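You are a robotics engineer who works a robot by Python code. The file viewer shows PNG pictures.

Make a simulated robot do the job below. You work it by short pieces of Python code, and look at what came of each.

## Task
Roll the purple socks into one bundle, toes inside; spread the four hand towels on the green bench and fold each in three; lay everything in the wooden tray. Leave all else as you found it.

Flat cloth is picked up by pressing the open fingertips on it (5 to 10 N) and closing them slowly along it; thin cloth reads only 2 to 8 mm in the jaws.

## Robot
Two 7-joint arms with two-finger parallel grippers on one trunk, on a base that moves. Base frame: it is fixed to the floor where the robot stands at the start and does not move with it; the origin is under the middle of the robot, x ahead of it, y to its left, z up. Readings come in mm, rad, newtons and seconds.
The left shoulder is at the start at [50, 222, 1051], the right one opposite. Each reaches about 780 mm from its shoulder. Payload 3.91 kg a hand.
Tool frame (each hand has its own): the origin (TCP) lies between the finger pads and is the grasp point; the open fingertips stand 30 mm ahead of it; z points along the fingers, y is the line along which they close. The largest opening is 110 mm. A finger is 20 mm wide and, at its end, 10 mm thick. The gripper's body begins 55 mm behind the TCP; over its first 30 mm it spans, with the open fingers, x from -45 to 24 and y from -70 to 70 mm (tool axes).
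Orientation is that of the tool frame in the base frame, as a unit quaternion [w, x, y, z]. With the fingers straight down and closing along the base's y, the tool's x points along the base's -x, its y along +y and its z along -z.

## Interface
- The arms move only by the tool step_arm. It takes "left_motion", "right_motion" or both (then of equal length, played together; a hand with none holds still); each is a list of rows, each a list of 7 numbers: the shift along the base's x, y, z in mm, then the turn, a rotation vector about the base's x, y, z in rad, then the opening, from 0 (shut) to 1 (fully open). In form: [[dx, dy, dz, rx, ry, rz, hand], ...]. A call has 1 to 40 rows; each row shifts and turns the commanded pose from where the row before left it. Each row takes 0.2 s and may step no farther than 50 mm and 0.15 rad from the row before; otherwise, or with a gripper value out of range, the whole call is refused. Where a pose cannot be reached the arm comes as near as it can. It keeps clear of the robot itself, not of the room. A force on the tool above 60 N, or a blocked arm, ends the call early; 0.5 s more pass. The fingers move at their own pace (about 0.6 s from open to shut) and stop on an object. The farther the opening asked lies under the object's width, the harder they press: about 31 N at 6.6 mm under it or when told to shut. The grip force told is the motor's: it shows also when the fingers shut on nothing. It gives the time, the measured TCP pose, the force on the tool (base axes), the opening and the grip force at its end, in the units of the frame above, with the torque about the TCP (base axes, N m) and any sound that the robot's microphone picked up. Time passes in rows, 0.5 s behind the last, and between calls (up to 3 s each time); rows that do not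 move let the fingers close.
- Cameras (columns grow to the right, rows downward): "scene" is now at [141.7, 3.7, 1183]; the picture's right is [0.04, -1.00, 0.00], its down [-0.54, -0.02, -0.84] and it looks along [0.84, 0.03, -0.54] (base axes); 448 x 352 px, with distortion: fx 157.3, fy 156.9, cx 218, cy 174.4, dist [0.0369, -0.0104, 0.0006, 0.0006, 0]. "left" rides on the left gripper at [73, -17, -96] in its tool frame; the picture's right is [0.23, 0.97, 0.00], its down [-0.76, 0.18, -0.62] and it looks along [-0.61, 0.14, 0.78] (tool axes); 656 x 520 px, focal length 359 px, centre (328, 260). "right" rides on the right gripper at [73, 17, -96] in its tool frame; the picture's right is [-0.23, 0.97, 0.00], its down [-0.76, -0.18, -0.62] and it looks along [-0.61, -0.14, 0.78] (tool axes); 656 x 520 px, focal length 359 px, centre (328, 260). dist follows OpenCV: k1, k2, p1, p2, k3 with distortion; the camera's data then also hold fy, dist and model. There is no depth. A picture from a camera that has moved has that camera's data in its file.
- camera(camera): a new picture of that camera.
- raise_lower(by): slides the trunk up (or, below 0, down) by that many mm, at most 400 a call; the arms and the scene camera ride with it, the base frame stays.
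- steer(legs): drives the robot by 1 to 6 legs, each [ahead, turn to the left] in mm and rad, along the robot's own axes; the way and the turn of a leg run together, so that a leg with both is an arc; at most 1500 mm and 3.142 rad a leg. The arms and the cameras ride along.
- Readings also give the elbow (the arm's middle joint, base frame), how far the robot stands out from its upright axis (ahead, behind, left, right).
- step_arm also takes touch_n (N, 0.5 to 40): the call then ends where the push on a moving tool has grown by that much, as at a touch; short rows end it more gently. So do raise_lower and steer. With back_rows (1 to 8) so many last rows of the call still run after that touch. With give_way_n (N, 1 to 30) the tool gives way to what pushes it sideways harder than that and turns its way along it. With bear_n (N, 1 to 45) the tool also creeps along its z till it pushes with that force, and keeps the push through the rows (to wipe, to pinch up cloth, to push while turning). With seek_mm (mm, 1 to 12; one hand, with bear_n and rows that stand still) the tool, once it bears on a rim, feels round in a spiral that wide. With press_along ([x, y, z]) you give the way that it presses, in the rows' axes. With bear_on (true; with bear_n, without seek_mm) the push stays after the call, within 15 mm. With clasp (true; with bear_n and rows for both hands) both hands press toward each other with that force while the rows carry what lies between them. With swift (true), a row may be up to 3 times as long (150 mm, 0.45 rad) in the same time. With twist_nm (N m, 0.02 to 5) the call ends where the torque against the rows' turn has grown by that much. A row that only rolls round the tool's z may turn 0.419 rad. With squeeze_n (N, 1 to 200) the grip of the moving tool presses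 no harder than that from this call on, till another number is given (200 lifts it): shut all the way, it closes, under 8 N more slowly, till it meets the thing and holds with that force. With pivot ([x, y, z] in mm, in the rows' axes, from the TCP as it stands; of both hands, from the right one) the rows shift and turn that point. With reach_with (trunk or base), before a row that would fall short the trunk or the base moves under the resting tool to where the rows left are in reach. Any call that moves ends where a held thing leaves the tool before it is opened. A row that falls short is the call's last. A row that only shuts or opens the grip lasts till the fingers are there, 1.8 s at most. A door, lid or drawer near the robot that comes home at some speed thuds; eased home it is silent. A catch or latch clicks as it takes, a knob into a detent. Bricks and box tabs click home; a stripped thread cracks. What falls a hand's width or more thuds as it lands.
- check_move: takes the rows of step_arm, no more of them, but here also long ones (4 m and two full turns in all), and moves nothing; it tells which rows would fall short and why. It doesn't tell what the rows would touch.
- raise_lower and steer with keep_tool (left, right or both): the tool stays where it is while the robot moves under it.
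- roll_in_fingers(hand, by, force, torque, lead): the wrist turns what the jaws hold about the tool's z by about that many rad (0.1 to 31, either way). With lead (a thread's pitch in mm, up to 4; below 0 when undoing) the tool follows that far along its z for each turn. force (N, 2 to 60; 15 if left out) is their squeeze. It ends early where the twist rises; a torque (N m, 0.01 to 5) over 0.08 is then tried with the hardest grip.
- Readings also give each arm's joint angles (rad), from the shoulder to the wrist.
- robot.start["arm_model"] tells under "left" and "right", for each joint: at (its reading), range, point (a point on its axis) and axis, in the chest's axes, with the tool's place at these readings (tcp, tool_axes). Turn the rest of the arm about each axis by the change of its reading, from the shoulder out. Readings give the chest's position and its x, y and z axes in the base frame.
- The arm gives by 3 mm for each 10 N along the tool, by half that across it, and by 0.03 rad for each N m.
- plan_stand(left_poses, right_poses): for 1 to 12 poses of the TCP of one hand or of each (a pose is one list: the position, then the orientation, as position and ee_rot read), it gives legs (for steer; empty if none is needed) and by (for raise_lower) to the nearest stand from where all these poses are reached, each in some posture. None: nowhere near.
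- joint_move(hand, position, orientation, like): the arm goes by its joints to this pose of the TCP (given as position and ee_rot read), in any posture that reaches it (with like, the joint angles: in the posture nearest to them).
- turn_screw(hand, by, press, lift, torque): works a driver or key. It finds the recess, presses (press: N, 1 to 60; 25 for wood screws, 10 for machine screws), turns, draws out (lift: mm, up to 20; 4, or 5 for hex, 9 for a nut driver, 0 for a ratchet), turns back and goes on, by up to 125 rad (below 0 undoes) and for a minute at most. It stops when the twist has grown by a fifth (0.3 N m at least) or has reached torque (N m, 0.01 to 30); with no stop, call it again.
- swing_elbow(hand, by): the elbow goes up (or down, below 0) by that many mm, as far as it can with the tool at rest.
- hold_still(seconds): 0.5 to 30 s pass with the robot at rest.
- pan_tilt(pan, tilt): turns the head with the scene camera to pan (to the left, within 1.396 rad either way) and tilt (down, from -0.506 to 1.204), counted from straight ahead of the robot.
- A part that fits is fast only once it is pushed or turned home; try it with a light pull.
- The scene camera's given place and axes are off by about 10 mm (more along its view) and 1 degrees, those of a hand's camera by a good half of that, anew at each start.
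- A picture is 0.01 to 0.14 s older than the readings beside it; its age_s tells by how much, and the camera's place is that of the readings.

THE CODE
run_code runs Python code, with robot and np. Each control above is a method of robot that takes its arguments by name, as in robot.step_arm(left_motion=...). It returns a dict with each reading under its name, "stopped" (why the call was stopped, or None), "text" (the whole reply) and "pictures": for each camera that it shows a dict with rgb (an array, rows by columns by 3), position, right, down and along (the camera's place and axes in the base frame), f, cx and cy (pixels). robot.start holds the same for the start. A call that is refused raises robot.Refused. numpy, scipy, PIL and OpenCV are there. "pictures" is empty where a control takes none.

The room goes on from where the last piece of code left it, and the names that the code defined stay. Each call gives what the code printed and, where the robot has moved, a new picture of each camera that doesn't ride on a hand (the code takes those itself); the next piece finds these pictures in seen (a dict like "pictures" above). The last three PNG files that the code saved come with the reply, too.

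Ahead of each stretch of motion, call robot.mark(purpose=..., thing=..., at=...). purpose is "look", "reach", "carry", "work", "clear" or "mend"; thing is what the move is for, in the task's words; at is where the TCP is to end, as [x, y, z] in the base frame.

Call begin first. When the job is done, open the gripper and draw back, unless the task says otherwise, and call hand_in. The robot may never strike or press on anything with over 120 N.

Request:
begin()

```text
The code runs in /workdir/runs/start0.
time_s: 0.0
left_position: [382.8, 128.0, 1051.9]
left_ee_rot: [-0.001, -0.001, 1.0, 0.0]
left_wrist_force: [0.0, 0.0, 0.0]
left_moment: [0.0, 0.0, 0.0]
left_width: 109.9
left_grip_force: 0.0
left_joint angles: [2.206, 0.634, -1.716, 1.801, -1.021, 1.688, -1.977]
left_elbow: [254.0, 383.0, 1198.0]
right_position: [385.2, -256.1, 1017.5]
right_ee_rot: [0.0, 0.0, 1.0, 0.0]
right_wrist_force: [0.0, 0.0, 0.0]
right_moment: [0.0, 0.0, 0.0]
right_width: 109.9
right_grip_force: 0.1
right_joint angles: [-0.396, 2.379, 0.585, 1.908, -0.86, 1.379, -2.477]
right_elbow: [151.0, -420.0, 1250.0]
trunk travel left (down, up): [-293.0, 190.0]
robot x, y, heading: [0.6, 0.1, 0.001]
stands out: [430.0, 290.0, 440.0, 500.0]
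chest position: [0.0, 0.0, 1050.7]
chest axes: [[1.0, 0.0, 0.0], [0.0, 1.0, 0.0], [0.0, 0.0, 1.0]]
head pan, tilt: [0.037, 0.576]
at 0 s; pictures: scene
```

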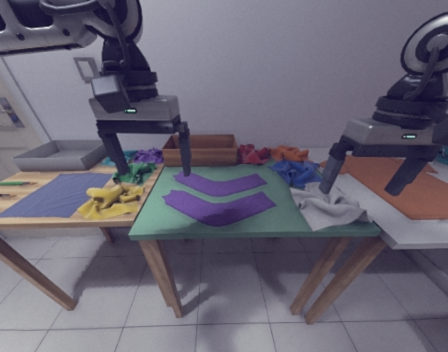

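```python
from PIL import Image
import cv2, json
def save(p,name,s=1):
    im=Image.fromarray(p['rgb'])
    if s!=1: im=im.resize((int(im.width*s),int(im.height*s)),Image.BICUBIC)
    im.save(name)
print({k:(v if k not in('pictures','text') else None) for k,v in robot.start.items()})
P={}
for c in ['scene','left','right']:
    r=robot.camera(camera=c)
    P[c]=r['pictures'][c]
    print(c,{k:v for k,v in P[c].items() if k!='rgb'})
save(P['scene'],'s.png',3);save(P['left'],'l.png',1.5);save(P['right'],'r.png',1.5)
```

```text
{'stopped': None, 'text': None, 'time_s': 0.0, 'left_position': [382.8, 128.0, 1051.9], 'left_ee_rot': [-0.001, -0.001, 1.0, 0.0], 'left_wrist_force': [0.0, 0.0, 0.0], 'left_moment': [0.0, 0.0, 0.0], 'left_width': 109.9, 'left_grip_force': 0.0, 'left_joint angles': [2.206, 0.634, -1.716, 1.801, -1.021, 1.688, -1.977], 'left_elbow': [254.0, 383.0, 1198.0], 'right_position': [385.2, -256.1, 1017.5], 'right_ee_rot': [0.0, 0.0, 1.0, 0.0], 'right_wrist_force': [0.0, 0.0, 0.0], 'right_moment': [0.0, 0.0, 0.0], 'right_width': 109.9, 'right_grip_force': 0.1, 'right_joint angles': [-0.396, 2.379, 0.585, 1.908, -0.86, 1.379, -2.477], 'right_elbow': [151.0, -420.0, 1250.0], 'trunk travel left (down, up)': [-293.0, 190.0], 'robot x, y, heading': [0.6, 0.1, 0.001], 'stands out': [430.0, 290.0, 440.0, 500.0], 'chest position': [0.0, 0.0, 1050.7], 'chest axes': [[1.0, 0.0, 0.0], [0.0, 1.0, 0.0], [0.0, 0.0, 1.0]], 'head pan, tilt': [0.037, 0.576], 'pictures': None, 'arm_model': {'left': {'at': [2.20679, 0.6339, -1.71531, 1.80048, -1.02014, 1.68843, -1.97781], 'range': [[-1.15192, 2.96706], [-0.40143, 2.56563], [-2.56563, 2.56563], [0.03491, 2.51327], [-2.86234, 2.86234], [-2.00713, 2.00713], [-3.00197, 3.00197]], 'point': [[50.0, 157.8, 0.0], [50.0, 222.2, 0.0], [107.9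, 275.1, 42.7], [254.1, 382.5, 147.1], [305.6, 306.5, 168.2], [382.9, 128.0, 191.2], [382.9, 128.0, 136.2]], 'axis': [[0.0, -1.0, 0.0], [-0.5939, 0.0, 0.8045], [-0.6482, -0.5923, -0.4786], [0.5191, 0.1161, -0.8468], [-0.3949, 0.9112, -0.1172], [0.9176, 0.3975, -0.0009], [0.0009, 0.0002, 1.0]], 'slides': [False, False, False, False, False, False, False], 'tcp': [382.8, 128.0, 1.2], 'tool_axes': [[-1.0, -0.0017, 0.0009], [-0.0017, 1.0, -0.0002], [-0.0009, -0.0002, -1.0]]}, 'right': {'at': [-0.39549, 2.37853, 0.58469, 1.90747, -0.8608, 1.37811, -2.47732], 'range': [[-1.15192, 2.96706], [-0.40143, 2.56563], [-2.56563, 2.56563], [0.03491, 2.51327], [-2.86234, 2.86234], [-2.00713, 2.00713], [-3.00197, 3.00197]], 'point': [[50.0, -157.8, 0.0], [50.0, -222.2, 0.0], [74.9, -283.9, 59.5], [151.2, -420.0, 199.1], [233.7, -374.6, 194.3], [385.1, -256.2, 156.8], [385.1, -256.2, 101.8]], 'axis': [[0.0, -1.0, 0.0], [-0.9228, 0.0, 0.3852], [0.2784, -0.6912, 0.6669], [-0.2873, 0.6026, 0.7445], [0.7731, 0.6048, -0.1912], [-0.6161, 0.7877, 0.0002], [0.0, 0.0003, -1.0]], 'slides': [False, False, False, False, False, False, False], 'tcp': [385.2, -256.1, -33.2], 'tool_axes': [[-1.0, 0.0004, 0.0], [0.0004, 1.0, 0.0003], [0.0, 0.0003, -1.0]]}}}
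scene {'position': array([ 141.7,    3.7, 1183. ]), 'right': array([ 0.0359, -0.9994,  0.    ]), 'down': array([-0.5437, -0.0195, -0.839 ]), 'along': array([ 0.8385,  0.0301, -0.5441]), 'f': 157.3, 'cx': 218.0, 'cy': 174.4, 'fy': 156.9, 'dist': array([ 0.0369, -0.0104,  0.0006,  0.0006,  0.    ]), 'model': 'radial', 'age_s': 0.043}
left {'position': array([ 310.7,  111.5, 1148.4]), 'right': array([-2.289e-01,  9.734e-01,  4.000e-04]), 'down': array([0.7611, 0.1786, 0.6237]), 'along': array([ 0.6071,  0.143 , -0.7817]), 'f': 359.0, 'cx': 328.0, 'cy': 260.0, 'age_s': 0.029}
right {'position': array([ 310.3, -237.9, 1112.6]), 'right': array([0.2277, 0.9738, 0.0014]), 'down': array([ 0.7607, -0.1788,  0.624 ]), 'along': array([ 0.6079, -0.141 , -0.7814]), 'f': 359.0, 'cx': 328.0, 'cy': 260.0, 'age_s': 0.048}
at 0 s; pictures: s.png, l.png, r.png
```

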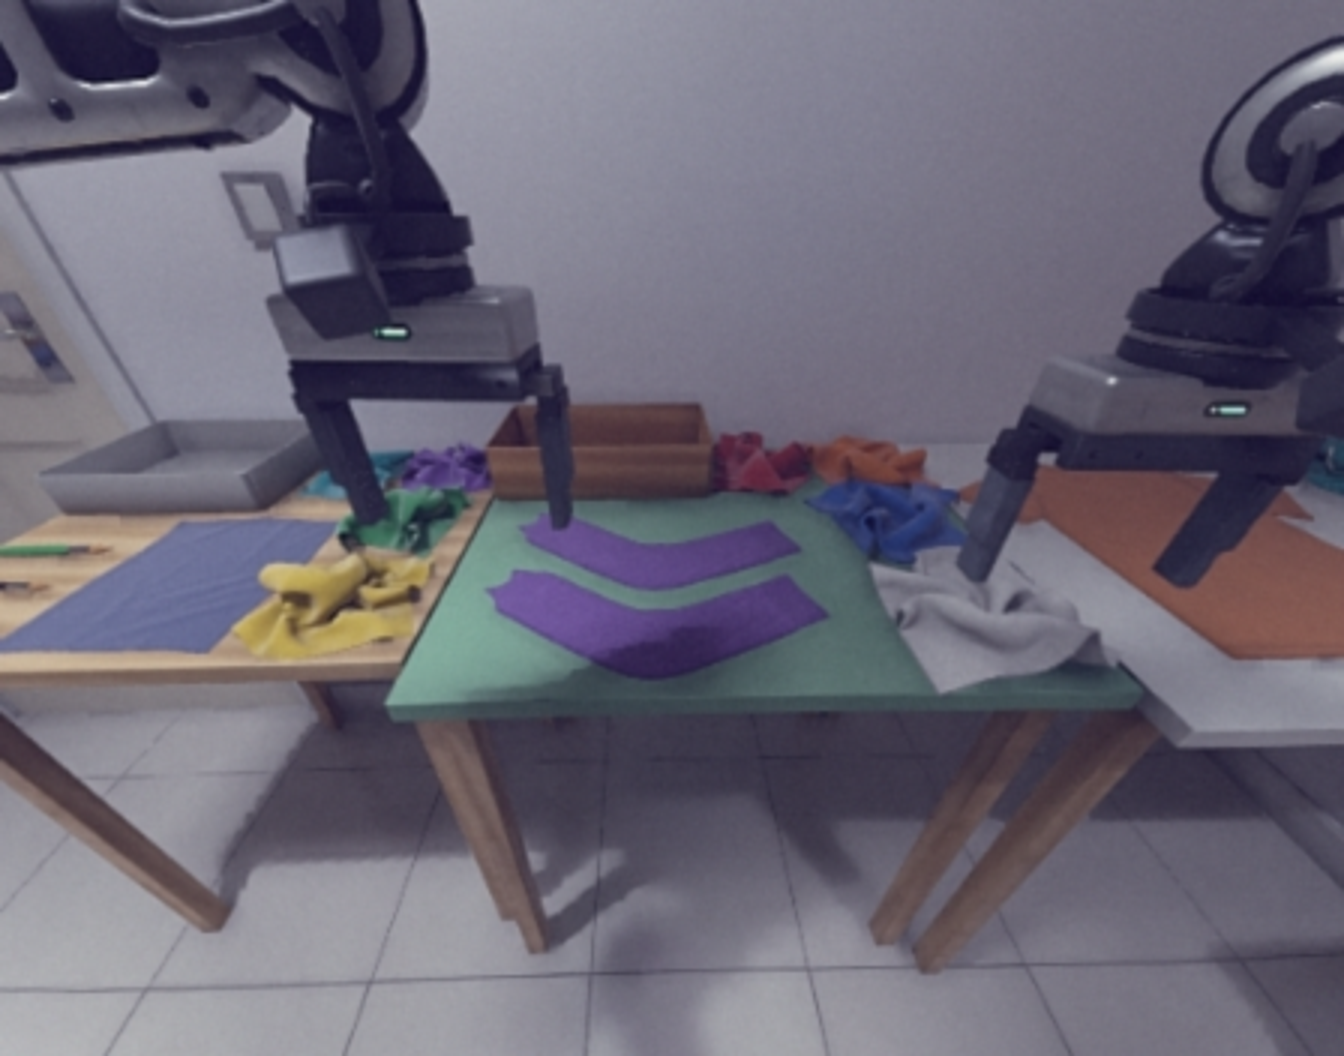

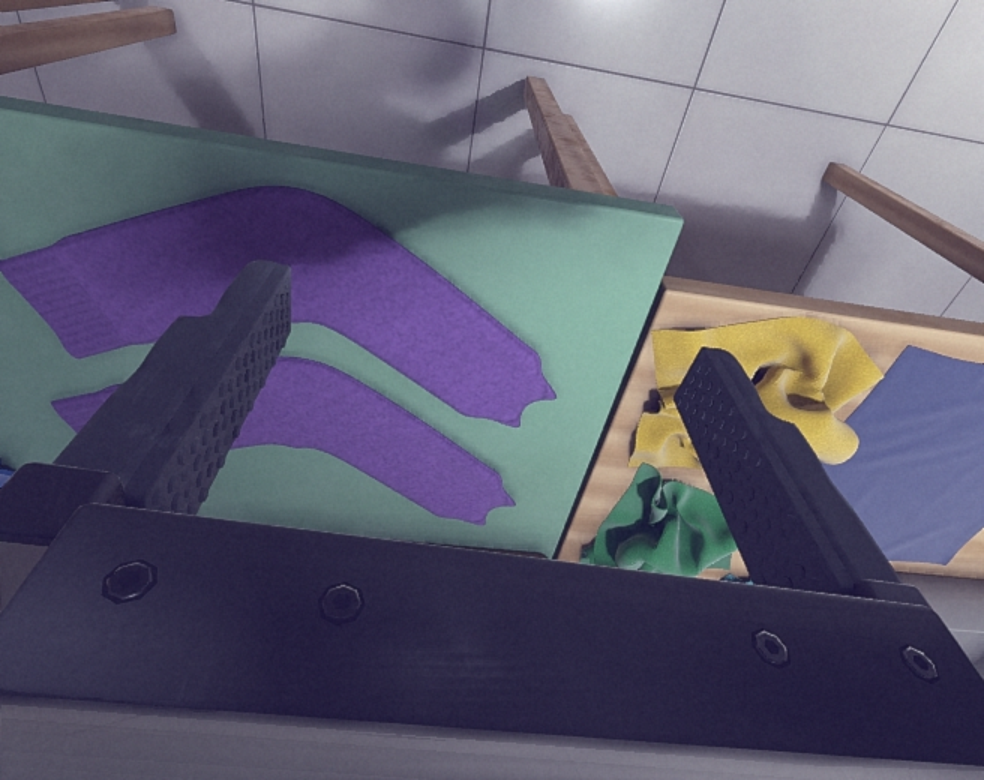

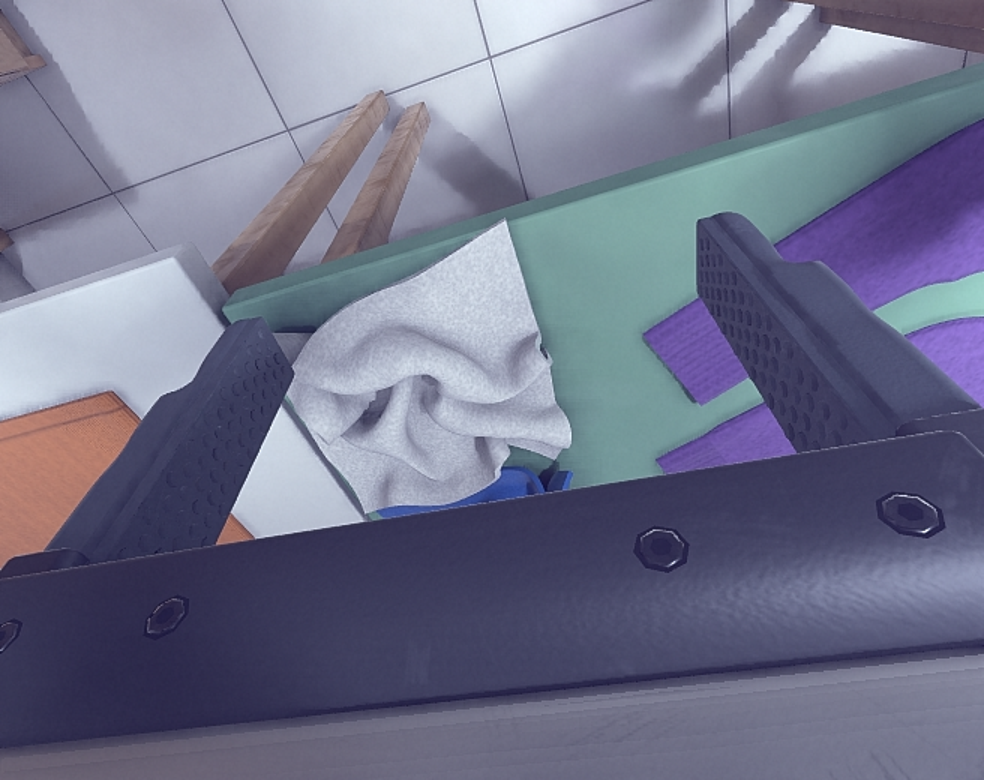

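```python
def Kof(p): return np.array([[p['f'],0,p['cx']],[0,p.get('fy',p['f']),p['cy']],[0,0,1.]])
def Rof(p): return np.array([p['right'],p['down'],p['along']],float)
def ray(p,u,v):
    d=p.get('dist',None)
    x=cv2.undistortPoints(np.array([[[u,v]]],float),Kof(p),np.array(d,float) if d is not None else None)[0,0]
    r=Rof(p).T@np.array([x[0],x[1],1.]); return np.array(p['position'],float),r/np.linalg.norm(r)
def onz(p,u,v,z):
    o,r=ray(p,u,v); return o+r*(z-o[2])/r[2]
def proj(p,X):
    X=np.atleast_2d(np.array(X,float)); c=(X-np.array(p['position']))@Rof(p).T
    x=c[:,0]/c[:,2];y=c[:,1]/c[:,2]
    d=p.get('dist',None)
    if d is not None:
        k1,k2,p1,p2,k3=d; r2=x*x+y*y; k=1+k1*r2+k2*r2*r2+k3*r2**3
        bad=r2>4.5
        x,y=x*k+2*p1*x*y+p2*(r2+2*x*x), y*k+p1*(r2+2*y*y)+2*p2*x*y
        x[bad]=1e3
    K=Kof(p); uv=np.stack([K[0,0]*x+K[0,2],K[1,1]*y+K[1,2]],1); uv[c[:,2]<=1]=-1e4
    return uv
def tri(*obs):
    A=np.zeros((3,3));b=np.zeros(3);L=[]
    for p,u,v in obs:
        o,r=ray(p,u,v);M=np.eye(3)-np.outer(r,r);A+=M;b+=M@o;L.append((o,M))
    X=np.linalg.solve(A,b); return X.round(1),[round(float(np.linalg.norm(M@(X-o))),1) for o,M in L]
def top(p,z,xr=(300,1000),yr=(-550,450),s=1.2,grid=50,name=None):
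    xs=np.arange(xr[1],xr[0],-1/s); ys=np.arange(yr[1],yr[0],-1/s)
    Y,X=np.meshgrid(ys,xs); uv=proj(p,np.stack([X.ravel(),Y.ravel(),np.full(X.size,z)],1)).astype(np.float32)
    im=cv2.remap(p['rgb'],uv[:,0].reshape(X.shape),uv[:,1].reshape(X.shape),cv2.INTER_CUBIC)
    im=np.ascontiguousarray(im)
    if grid:
        ov=im.copy()
        for x in range(int(np.ceil(xr[0]/grid))*grid,int(xr[1]),grid):
            r=int(round((xr[1]-x)*s)); cv2.line(ov,(0,r),(im.shape[1],r),(255,255,255),1)
        for y in range(int(np.ceil(yr[0]/grid))*grid,int(yr[1]),grid):
            c=int(round((yr[1]-y)*s)); cv2.line(ov,(c,0),(c,im.shape[0]),(255,255,255),1)
        im=cv2.addWeighted(im,0.78,ov,0.22,0)
        for x in range(int(np.ceil(xr[0]/grid))*grid,int(xr[1]),grid):
            r=int(round((xr[1]-x)*s)); cv2.putText(im,str(x),(2,r+4),0,0.4,(255,255,0),1)
        for y in range(int(np.ceil(yr[0]/grid))*grid,int(yr[1]),grid):
            c=int(round((yr[1]-y)*s)); cv2.putText(im,str(y),(c-14,12),0,0.4,(255,255,0),1)
    if name: Image.fromarray(im).save(name)
    return im
S,L,R=P['scene'],P['left'],P['right']
print('bench FL',tri((S,388/3-.33,706/3-.33),(L,683/1.5,219/1.5)))
print('toe',tri((S,486/3-.33,590/3-.33),(L,556/1.5,398/1.5)))
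print('cuff',tri((S,830/3-.33,614/3-.33),(L,0,264/1.5),(R,643/1.5,335/1.5)))
print('cuff',tri((L,78/1.5,357/1.5),(R,700/1.5,405/1.5)))
print('cuff2',tri((L,52/1.5,403/1.5),(R,657/1.5,461/1.5)))
print('grey corner',tri((S,941/3-.33,694/3-.33),(R,506/1.5,220/1.5)))
print('bench FR',tri((S,1143/3-.33,692/3-.33),(R,224/1.5,312/1.5)))
im=Image.fromarray(S['rgb']).crop((130,115,400,250)).resize((1350,675),Image.LANCZOS);im.save('a.png')
```

```text
bench FL (array([412.6, 263.3, 799.7]), [1.9, 1.9])
toe (array([583.1, 230.7, 793.5]), [1.1, 1.1])
cuff (array([ 541.2, -180.4,  802.2]), [4.2, 6.3, 10.4])
cuff (array([ 610.3, -143.5,  803.8]), [7.3, 7.3])
cuff2 (array([ 668.4, -177.4,  800.8]), [7.3, 7.3])
grey corner (array([ 432.1, -253.1,  808.6]), [6.3, 6.3])
bench FR (array([ 451.3, -447.6,  802.1]), [5.6, 5.6])
at 0 s; pictures: a.png
```

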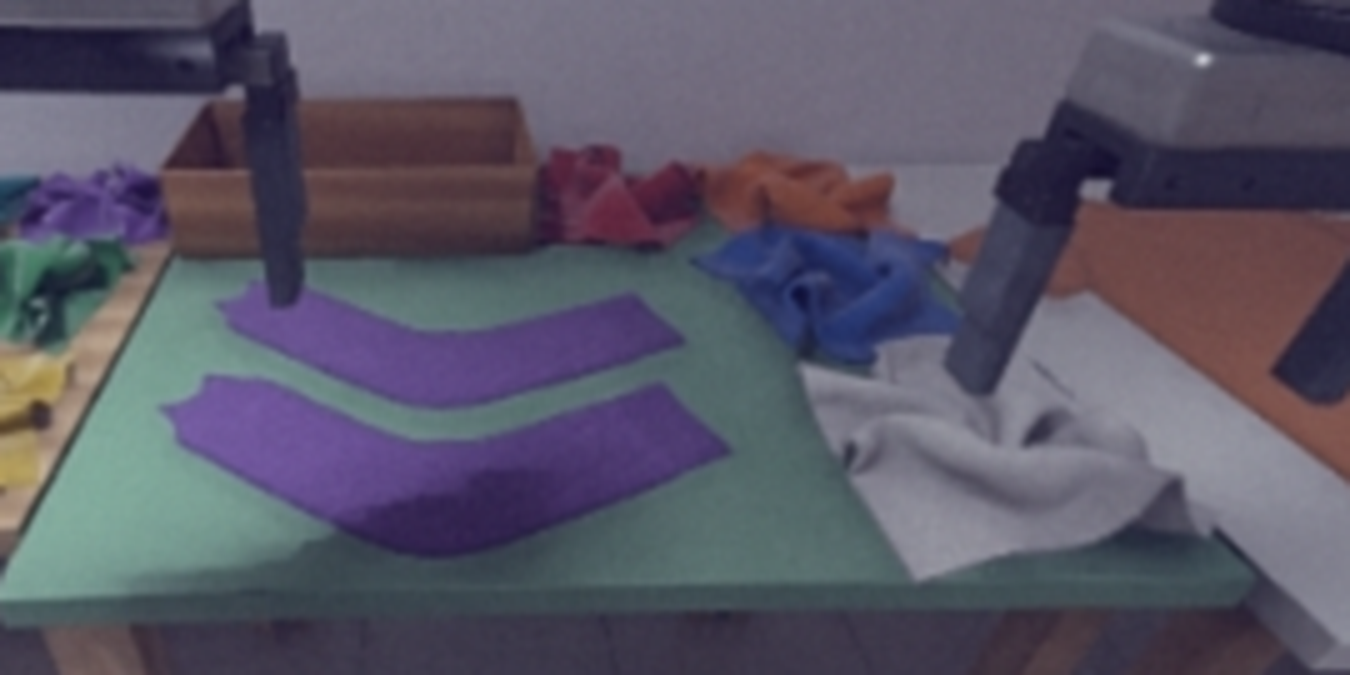

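```python
top(S,800,(350,1250),(-750,650),0.9,name='s.png');top(L,800,(350,900),(-550,500),1.2,name='l.png');top(R,800,(350,900),(-550,500),1.2,name='r.png');
```

```text
at 0 s; pictures: s.png, l.png, r.png
```

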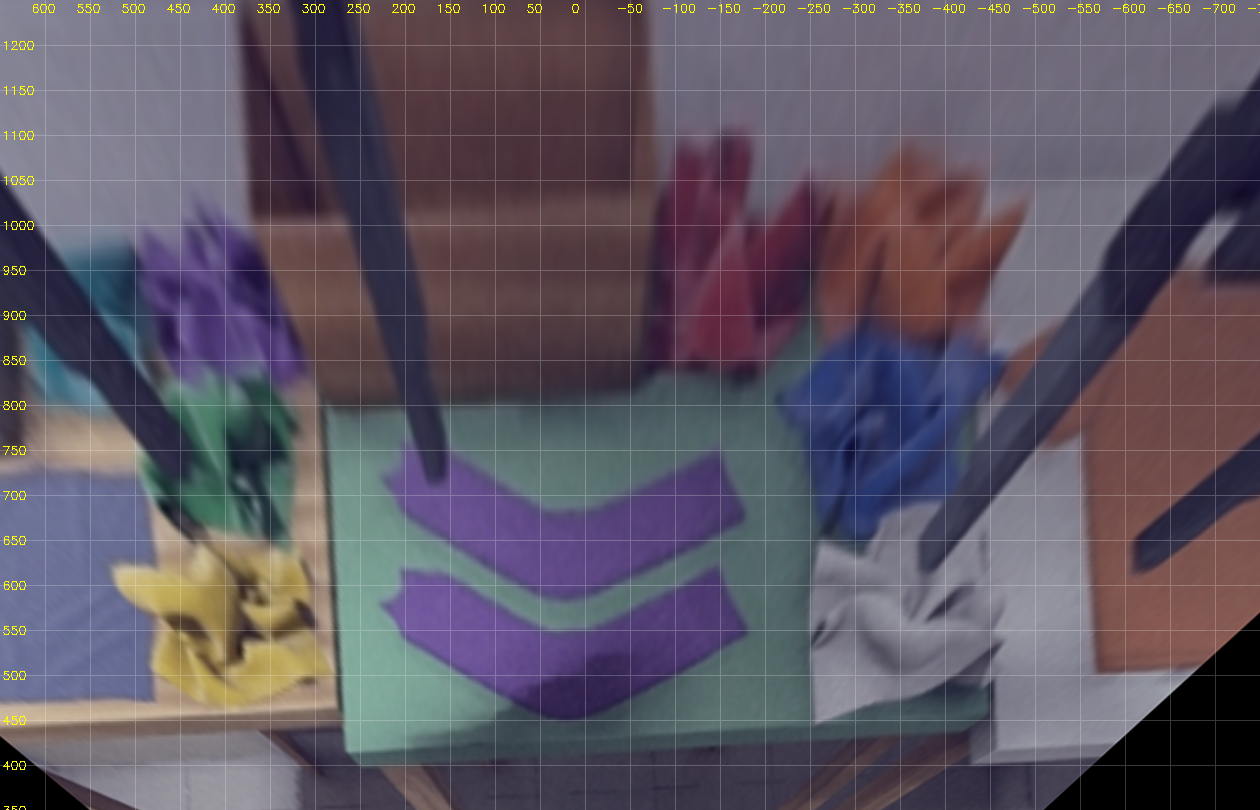

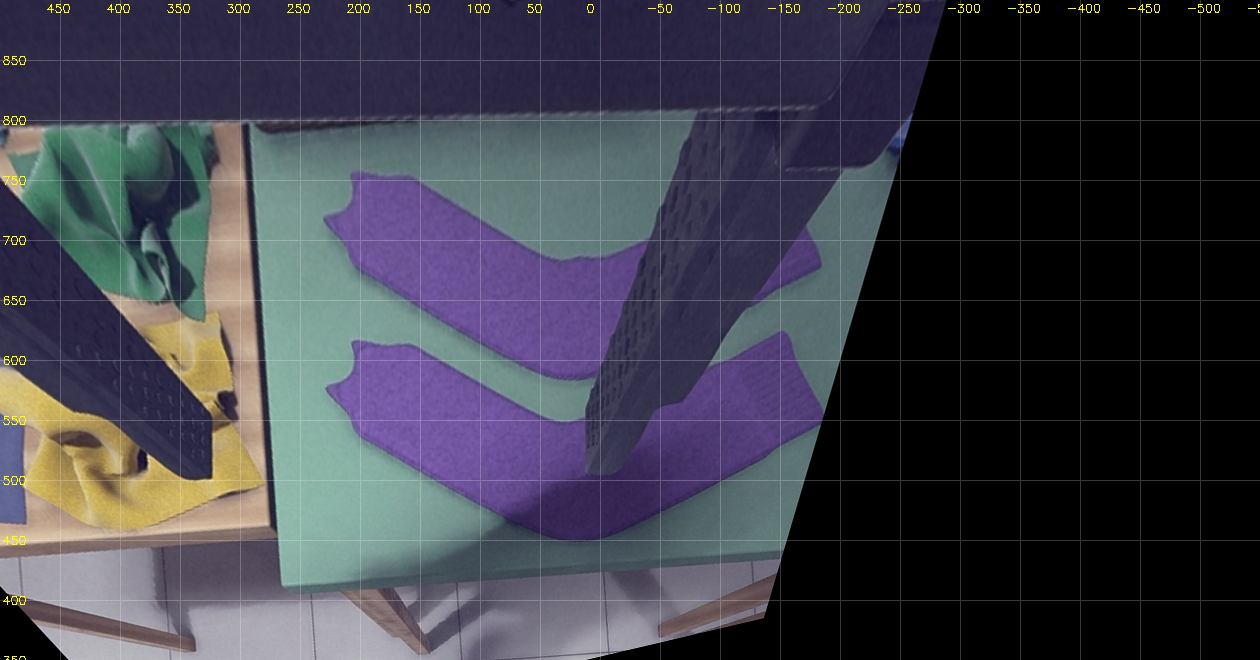

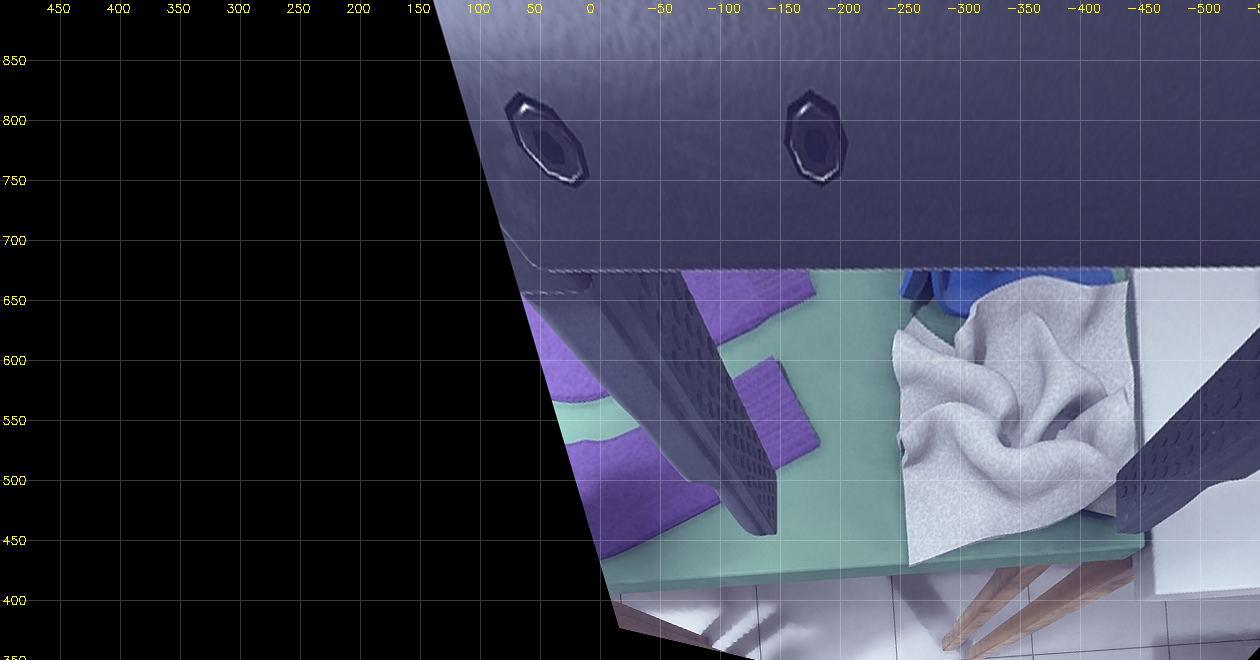

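```python
from scipy.spatial.transform import Rotation as Rot, Slerp
ST=dict(robot.start)
LOG=[]
def upd(r,show=True):
    global ST
    for k,v in r.items():
        if k not in('pictures',): ST[k]=v
    if show:
        print('t',r.get('time_s'),'stopped',r.get('stopped'))
        for h in('left','right'):
            if h+'_position' in r: print(' ',h,r[h+'_position'],r[h+'_ee_rot'],'w',r[h+'_width'],'F',r[h+'_wrist_force'],'g',r[h+'_grip_force'],'q',r.get(h+'_joint angles'))
    return r
def pic(c):
    r=robot.camera(camera=c); p=dict(r['pictures'][c]); p['cam']=c
    upd(r,False)
    p['state']={k:v for k,v in ST.items() if k not in('text','arm_model','pictures')}
    LOG.append(p); return p
for c in P:
    P[c]=dict(P[c]);P[c]['cam']=c;P[c]['state']={k:v for k,v in robot.start.items() if k not in('text','arm_model','pictures')};LOG.append(P[c])
robot.mark(purpose='look',thing='green bench',at=[383,128,1052])
r=robot.pan_tilt(pan=0.0,tilt=0.92); upd(r,False); print(r['text'])
S=pic('scene'); save(S,'s.png',3)
```

```text
time_s: 1.2
left_position: [382.8, 128.0, 1051.9]
left_ee_rot: [-0.001, -0.001, 1.0, 0.0]
left_wrist_force: [0.0, -0.1, 0.0]
left_moment: [0.01, 0.0, -0.02]
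left_width: 109.9
left_grip_force: 0.0
left_joint angles: [2.206, 0.634, -1.716, 1.801, -1.021, 1.688, -1.977]
left_elbow: [254.0, 383.0, 1198.0]
right_position: [385.2, -256.1, 1017.5]
right_ee_rot: [0.0, 0.0, 1.0, 0.0]
right_wrist_force: [0.0, 0.0, 0.0]
right_moment: [0.0, 0.0, -0.01]
right_width: 109.9
right_grip_force: 0.1
right_joint angles: [-0.396, 2.379, 0.585, 1.908, -0.86, 1.379, -2.477]
right_elbow: [151.0, -420.0, 1250.0]
trunk travel left (down, up): [-293.0, 190.0]
robot x, y, heading: [0.6, 0.1, 0.001]
stands out: [430.0, 290.0, 440.0, 500.0]
chest position: [0.0, 0.0, 1050.7]
chest axes: [[1.0, 0.0, 0.0], [0.0, 1.0, 0.0], [0.0, 0.0, 1.0]]
head pan, tilt: [0.002, 0.918]
at 1 s; pictures: scene, s.png
```

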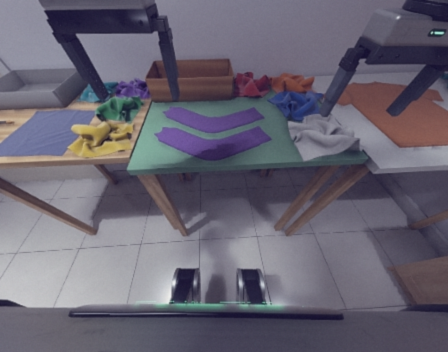

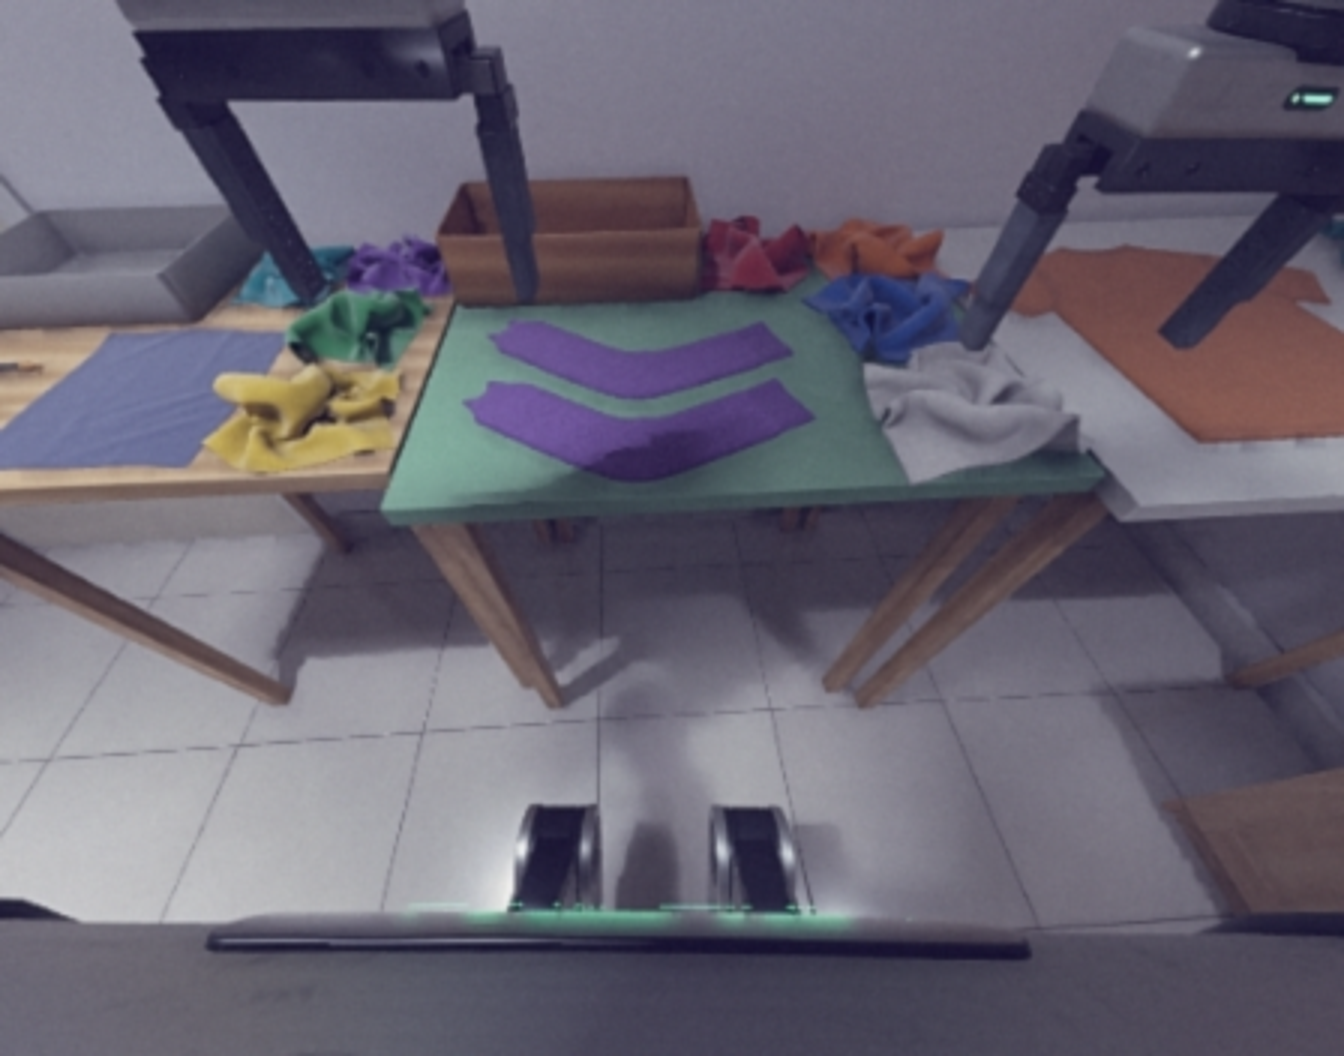

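```python
print(S['position'],onz(S,560/3,805/3,550),onz(S,560/3,705/3,0),onz(S,830/3,690/3,0))
robot.mark(purpose='reach',thing='purple socks',at=[573,128,1052])
r=robot.steer(legs=[[190,0]]); upd(r,False); print(r['text'])
S=pic('scene');L=pic('left');R=pic('right')
save(S,'s.png',3);save(L,'l.png',1.5);save(R,'r.png',1.5)
```

```text
[1.2370e+02 1.0000e-01 1.1509e+03] [195.71036781 102.77200813 550.        ] [462.80526297 222.35058669   0.        ] [ 5.00055142e+02 -4.21171679e+02 -2.27373675e-13]
time_s: 3.0
left_position: [574.6, 126.8, 1051.7]
left_ee_rot: [-0.001, 0.0, 1.0, 0.0]
left_wrist_force: [-1.3, 0.1, 0.7]
left_moment: [-0.27, -0.14, -0.08]
left_width: 109.9
left_grip_force: 0.0
left_joint angles: [2.206, 0.634, -1.716, 1.801, -1.019, 1.688, -1.977]
left_elbow: [446.0, 382.0, 1198.0]
right_position: [576.1, -257.2, 1017.3]
right_ee_rot: [0.0, 0.002, 1.0, 0.0]
right_wrist_force: [0.9, -0.1, 1.0]
right_moment: [0.01, 0.12, -0.11]
right_width: 109.9
right_grip_force: 0.1
right_joint angles: [-0.396, 2.379, 0.585, 1.908, -0.86, 1.379, -2.477]
right_elbow: [342.0, -420.0, 1250.0]
trunk travel left (down, up): [-293.0, 190.0]
robot x, y, heading: [195.1, 2.3, -0.002]
stands out: [430.0, 290.0, 440.0, 500.0]
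chest position: [191.6, -0.2, 1050.7]
chest axes: [[1.0, -0.0023, -0.0002], [0.0023, 1.0, 0.0], [0.0002, 0.0, 1.0]]
head pan, tilt: [0.002, 0.918]
at 3 s; pictures: scene, s.png, l.png, r.png
```

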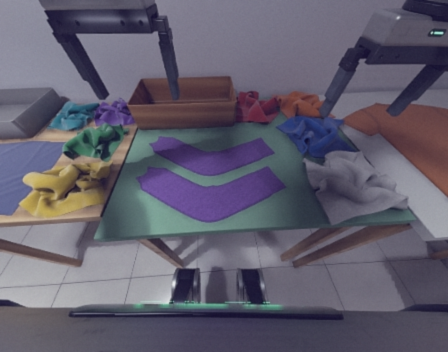

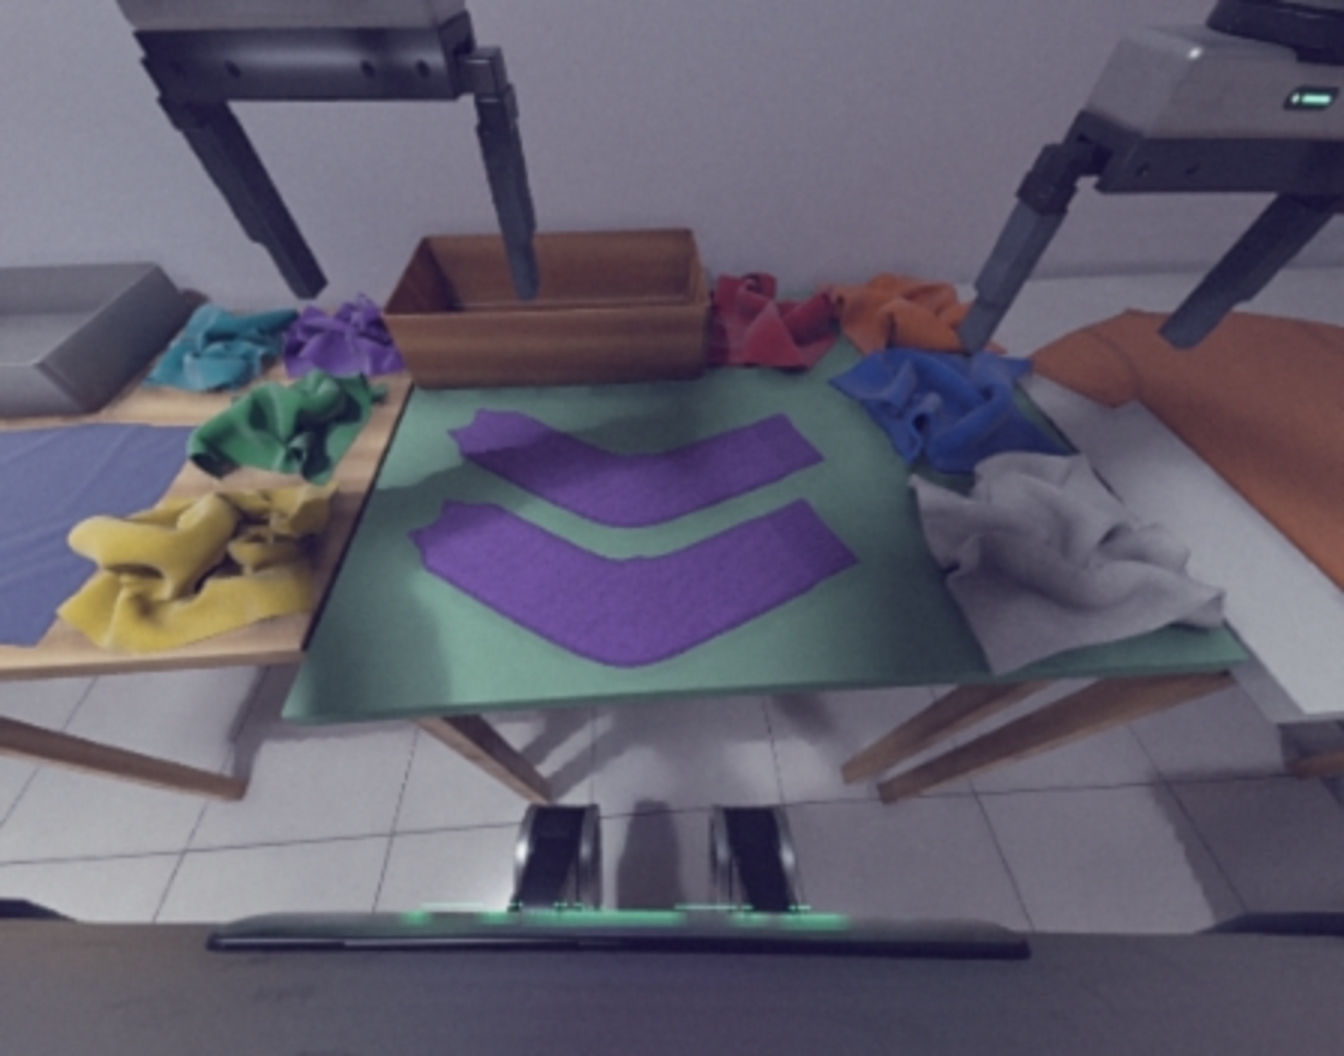

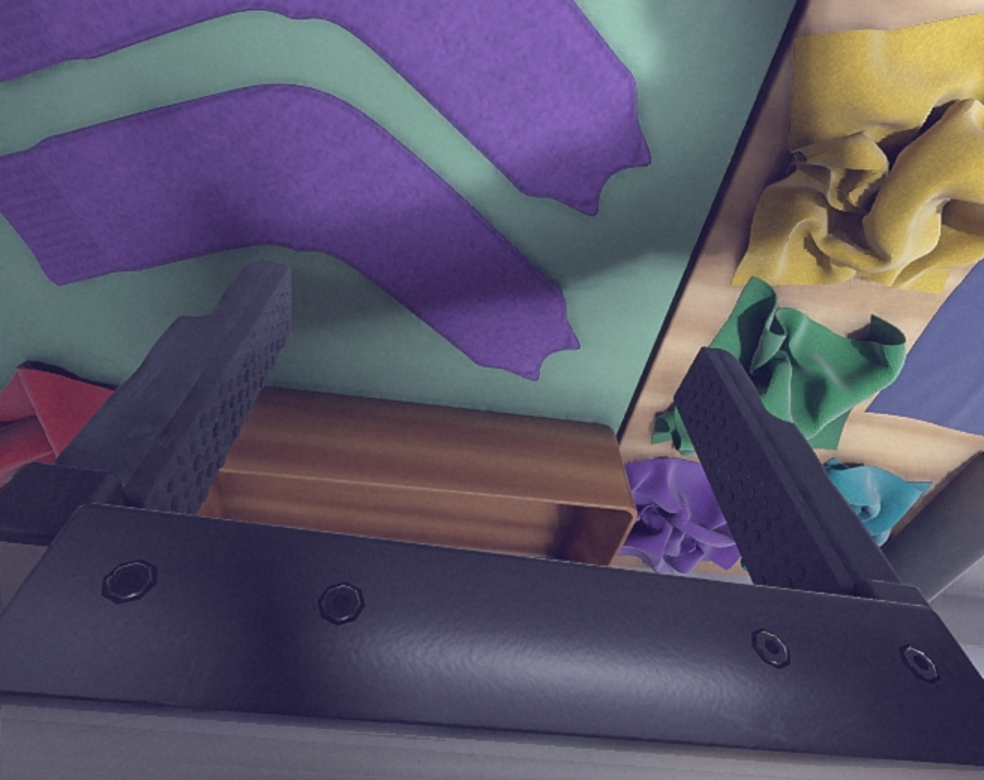

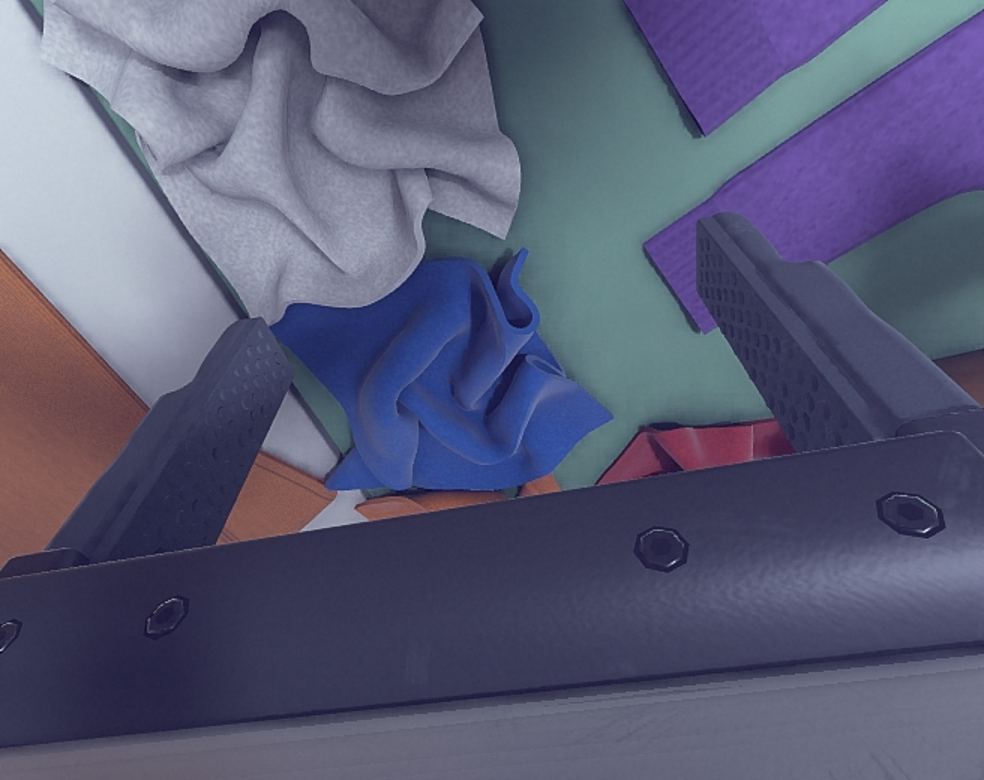

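```python
def q2R(q): return Rot.from_quat([q[1],q[2],q[3],q[0]]).as_matrix()
def pose(h,st=None):
    st=st or ST
    return np.array(st[h+'_position'],float),q2R(st[h+'_ee_rot'])
def tips(h,st):
    p,Rm=pose(h,st);w=st[h+'_width']/2
    pts=[[x,s*y,30] for s in(-1,1) for y in(w,w+10) for x in(-10,10)]
    return p+np.array(pts)@Rm.T
ims=[]
for h,p in(('left',L),('right',R)):
    s=3
    im=cv2.resize(p['rgb'],None,fx=s,fy=s,interpolation=cv2.INTER_CUBIC)
    im=(255*(im/255.)**0.6).astype(np.uint8)
    uv=proj(p,tips(h,p['state']));print(uv.round(1))
    for u,v in uv: cv2.circle(im,(int((u+.5)*s),int((v+.5)*s)),3,(255,0,0),-1)
    ims.append(im[120*s:300*s,120*s:540*s])
Image.fromarray(np.vstack(ims)).save('a.png')
a=top(L,800,(450,900),(-300,350),1.1);b=top(R,800,(450,900),(-300,350),1.1);c=top(S,800,(450,900),(-300,350),1.1);d=top(LOG[1],800,(450,900),(-300,350),1.1)
Image.fromarray(np.vstack([np.hstack([a,b]),np.hstack([d,c])])).save('b.png')
```

```text
[[186.9 201.6]
 [186.2 154.5]
 [160.9 196.5]
 [157.7 148.5]
 [442.7 251.2]
 [463.3 213.3]
 [463.5 255.3]
 [485.6 218. ]]
[[210.8 258.9]
 [190.1 221.8]
 [190.1 262.9]
 [167.9 226.4]
 [464.8 210.3]
 [465.1 164.3]
 [490.6 205.3]
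 [493.3 158.4]]
at 3 s; pictures: a.png, b.png
```

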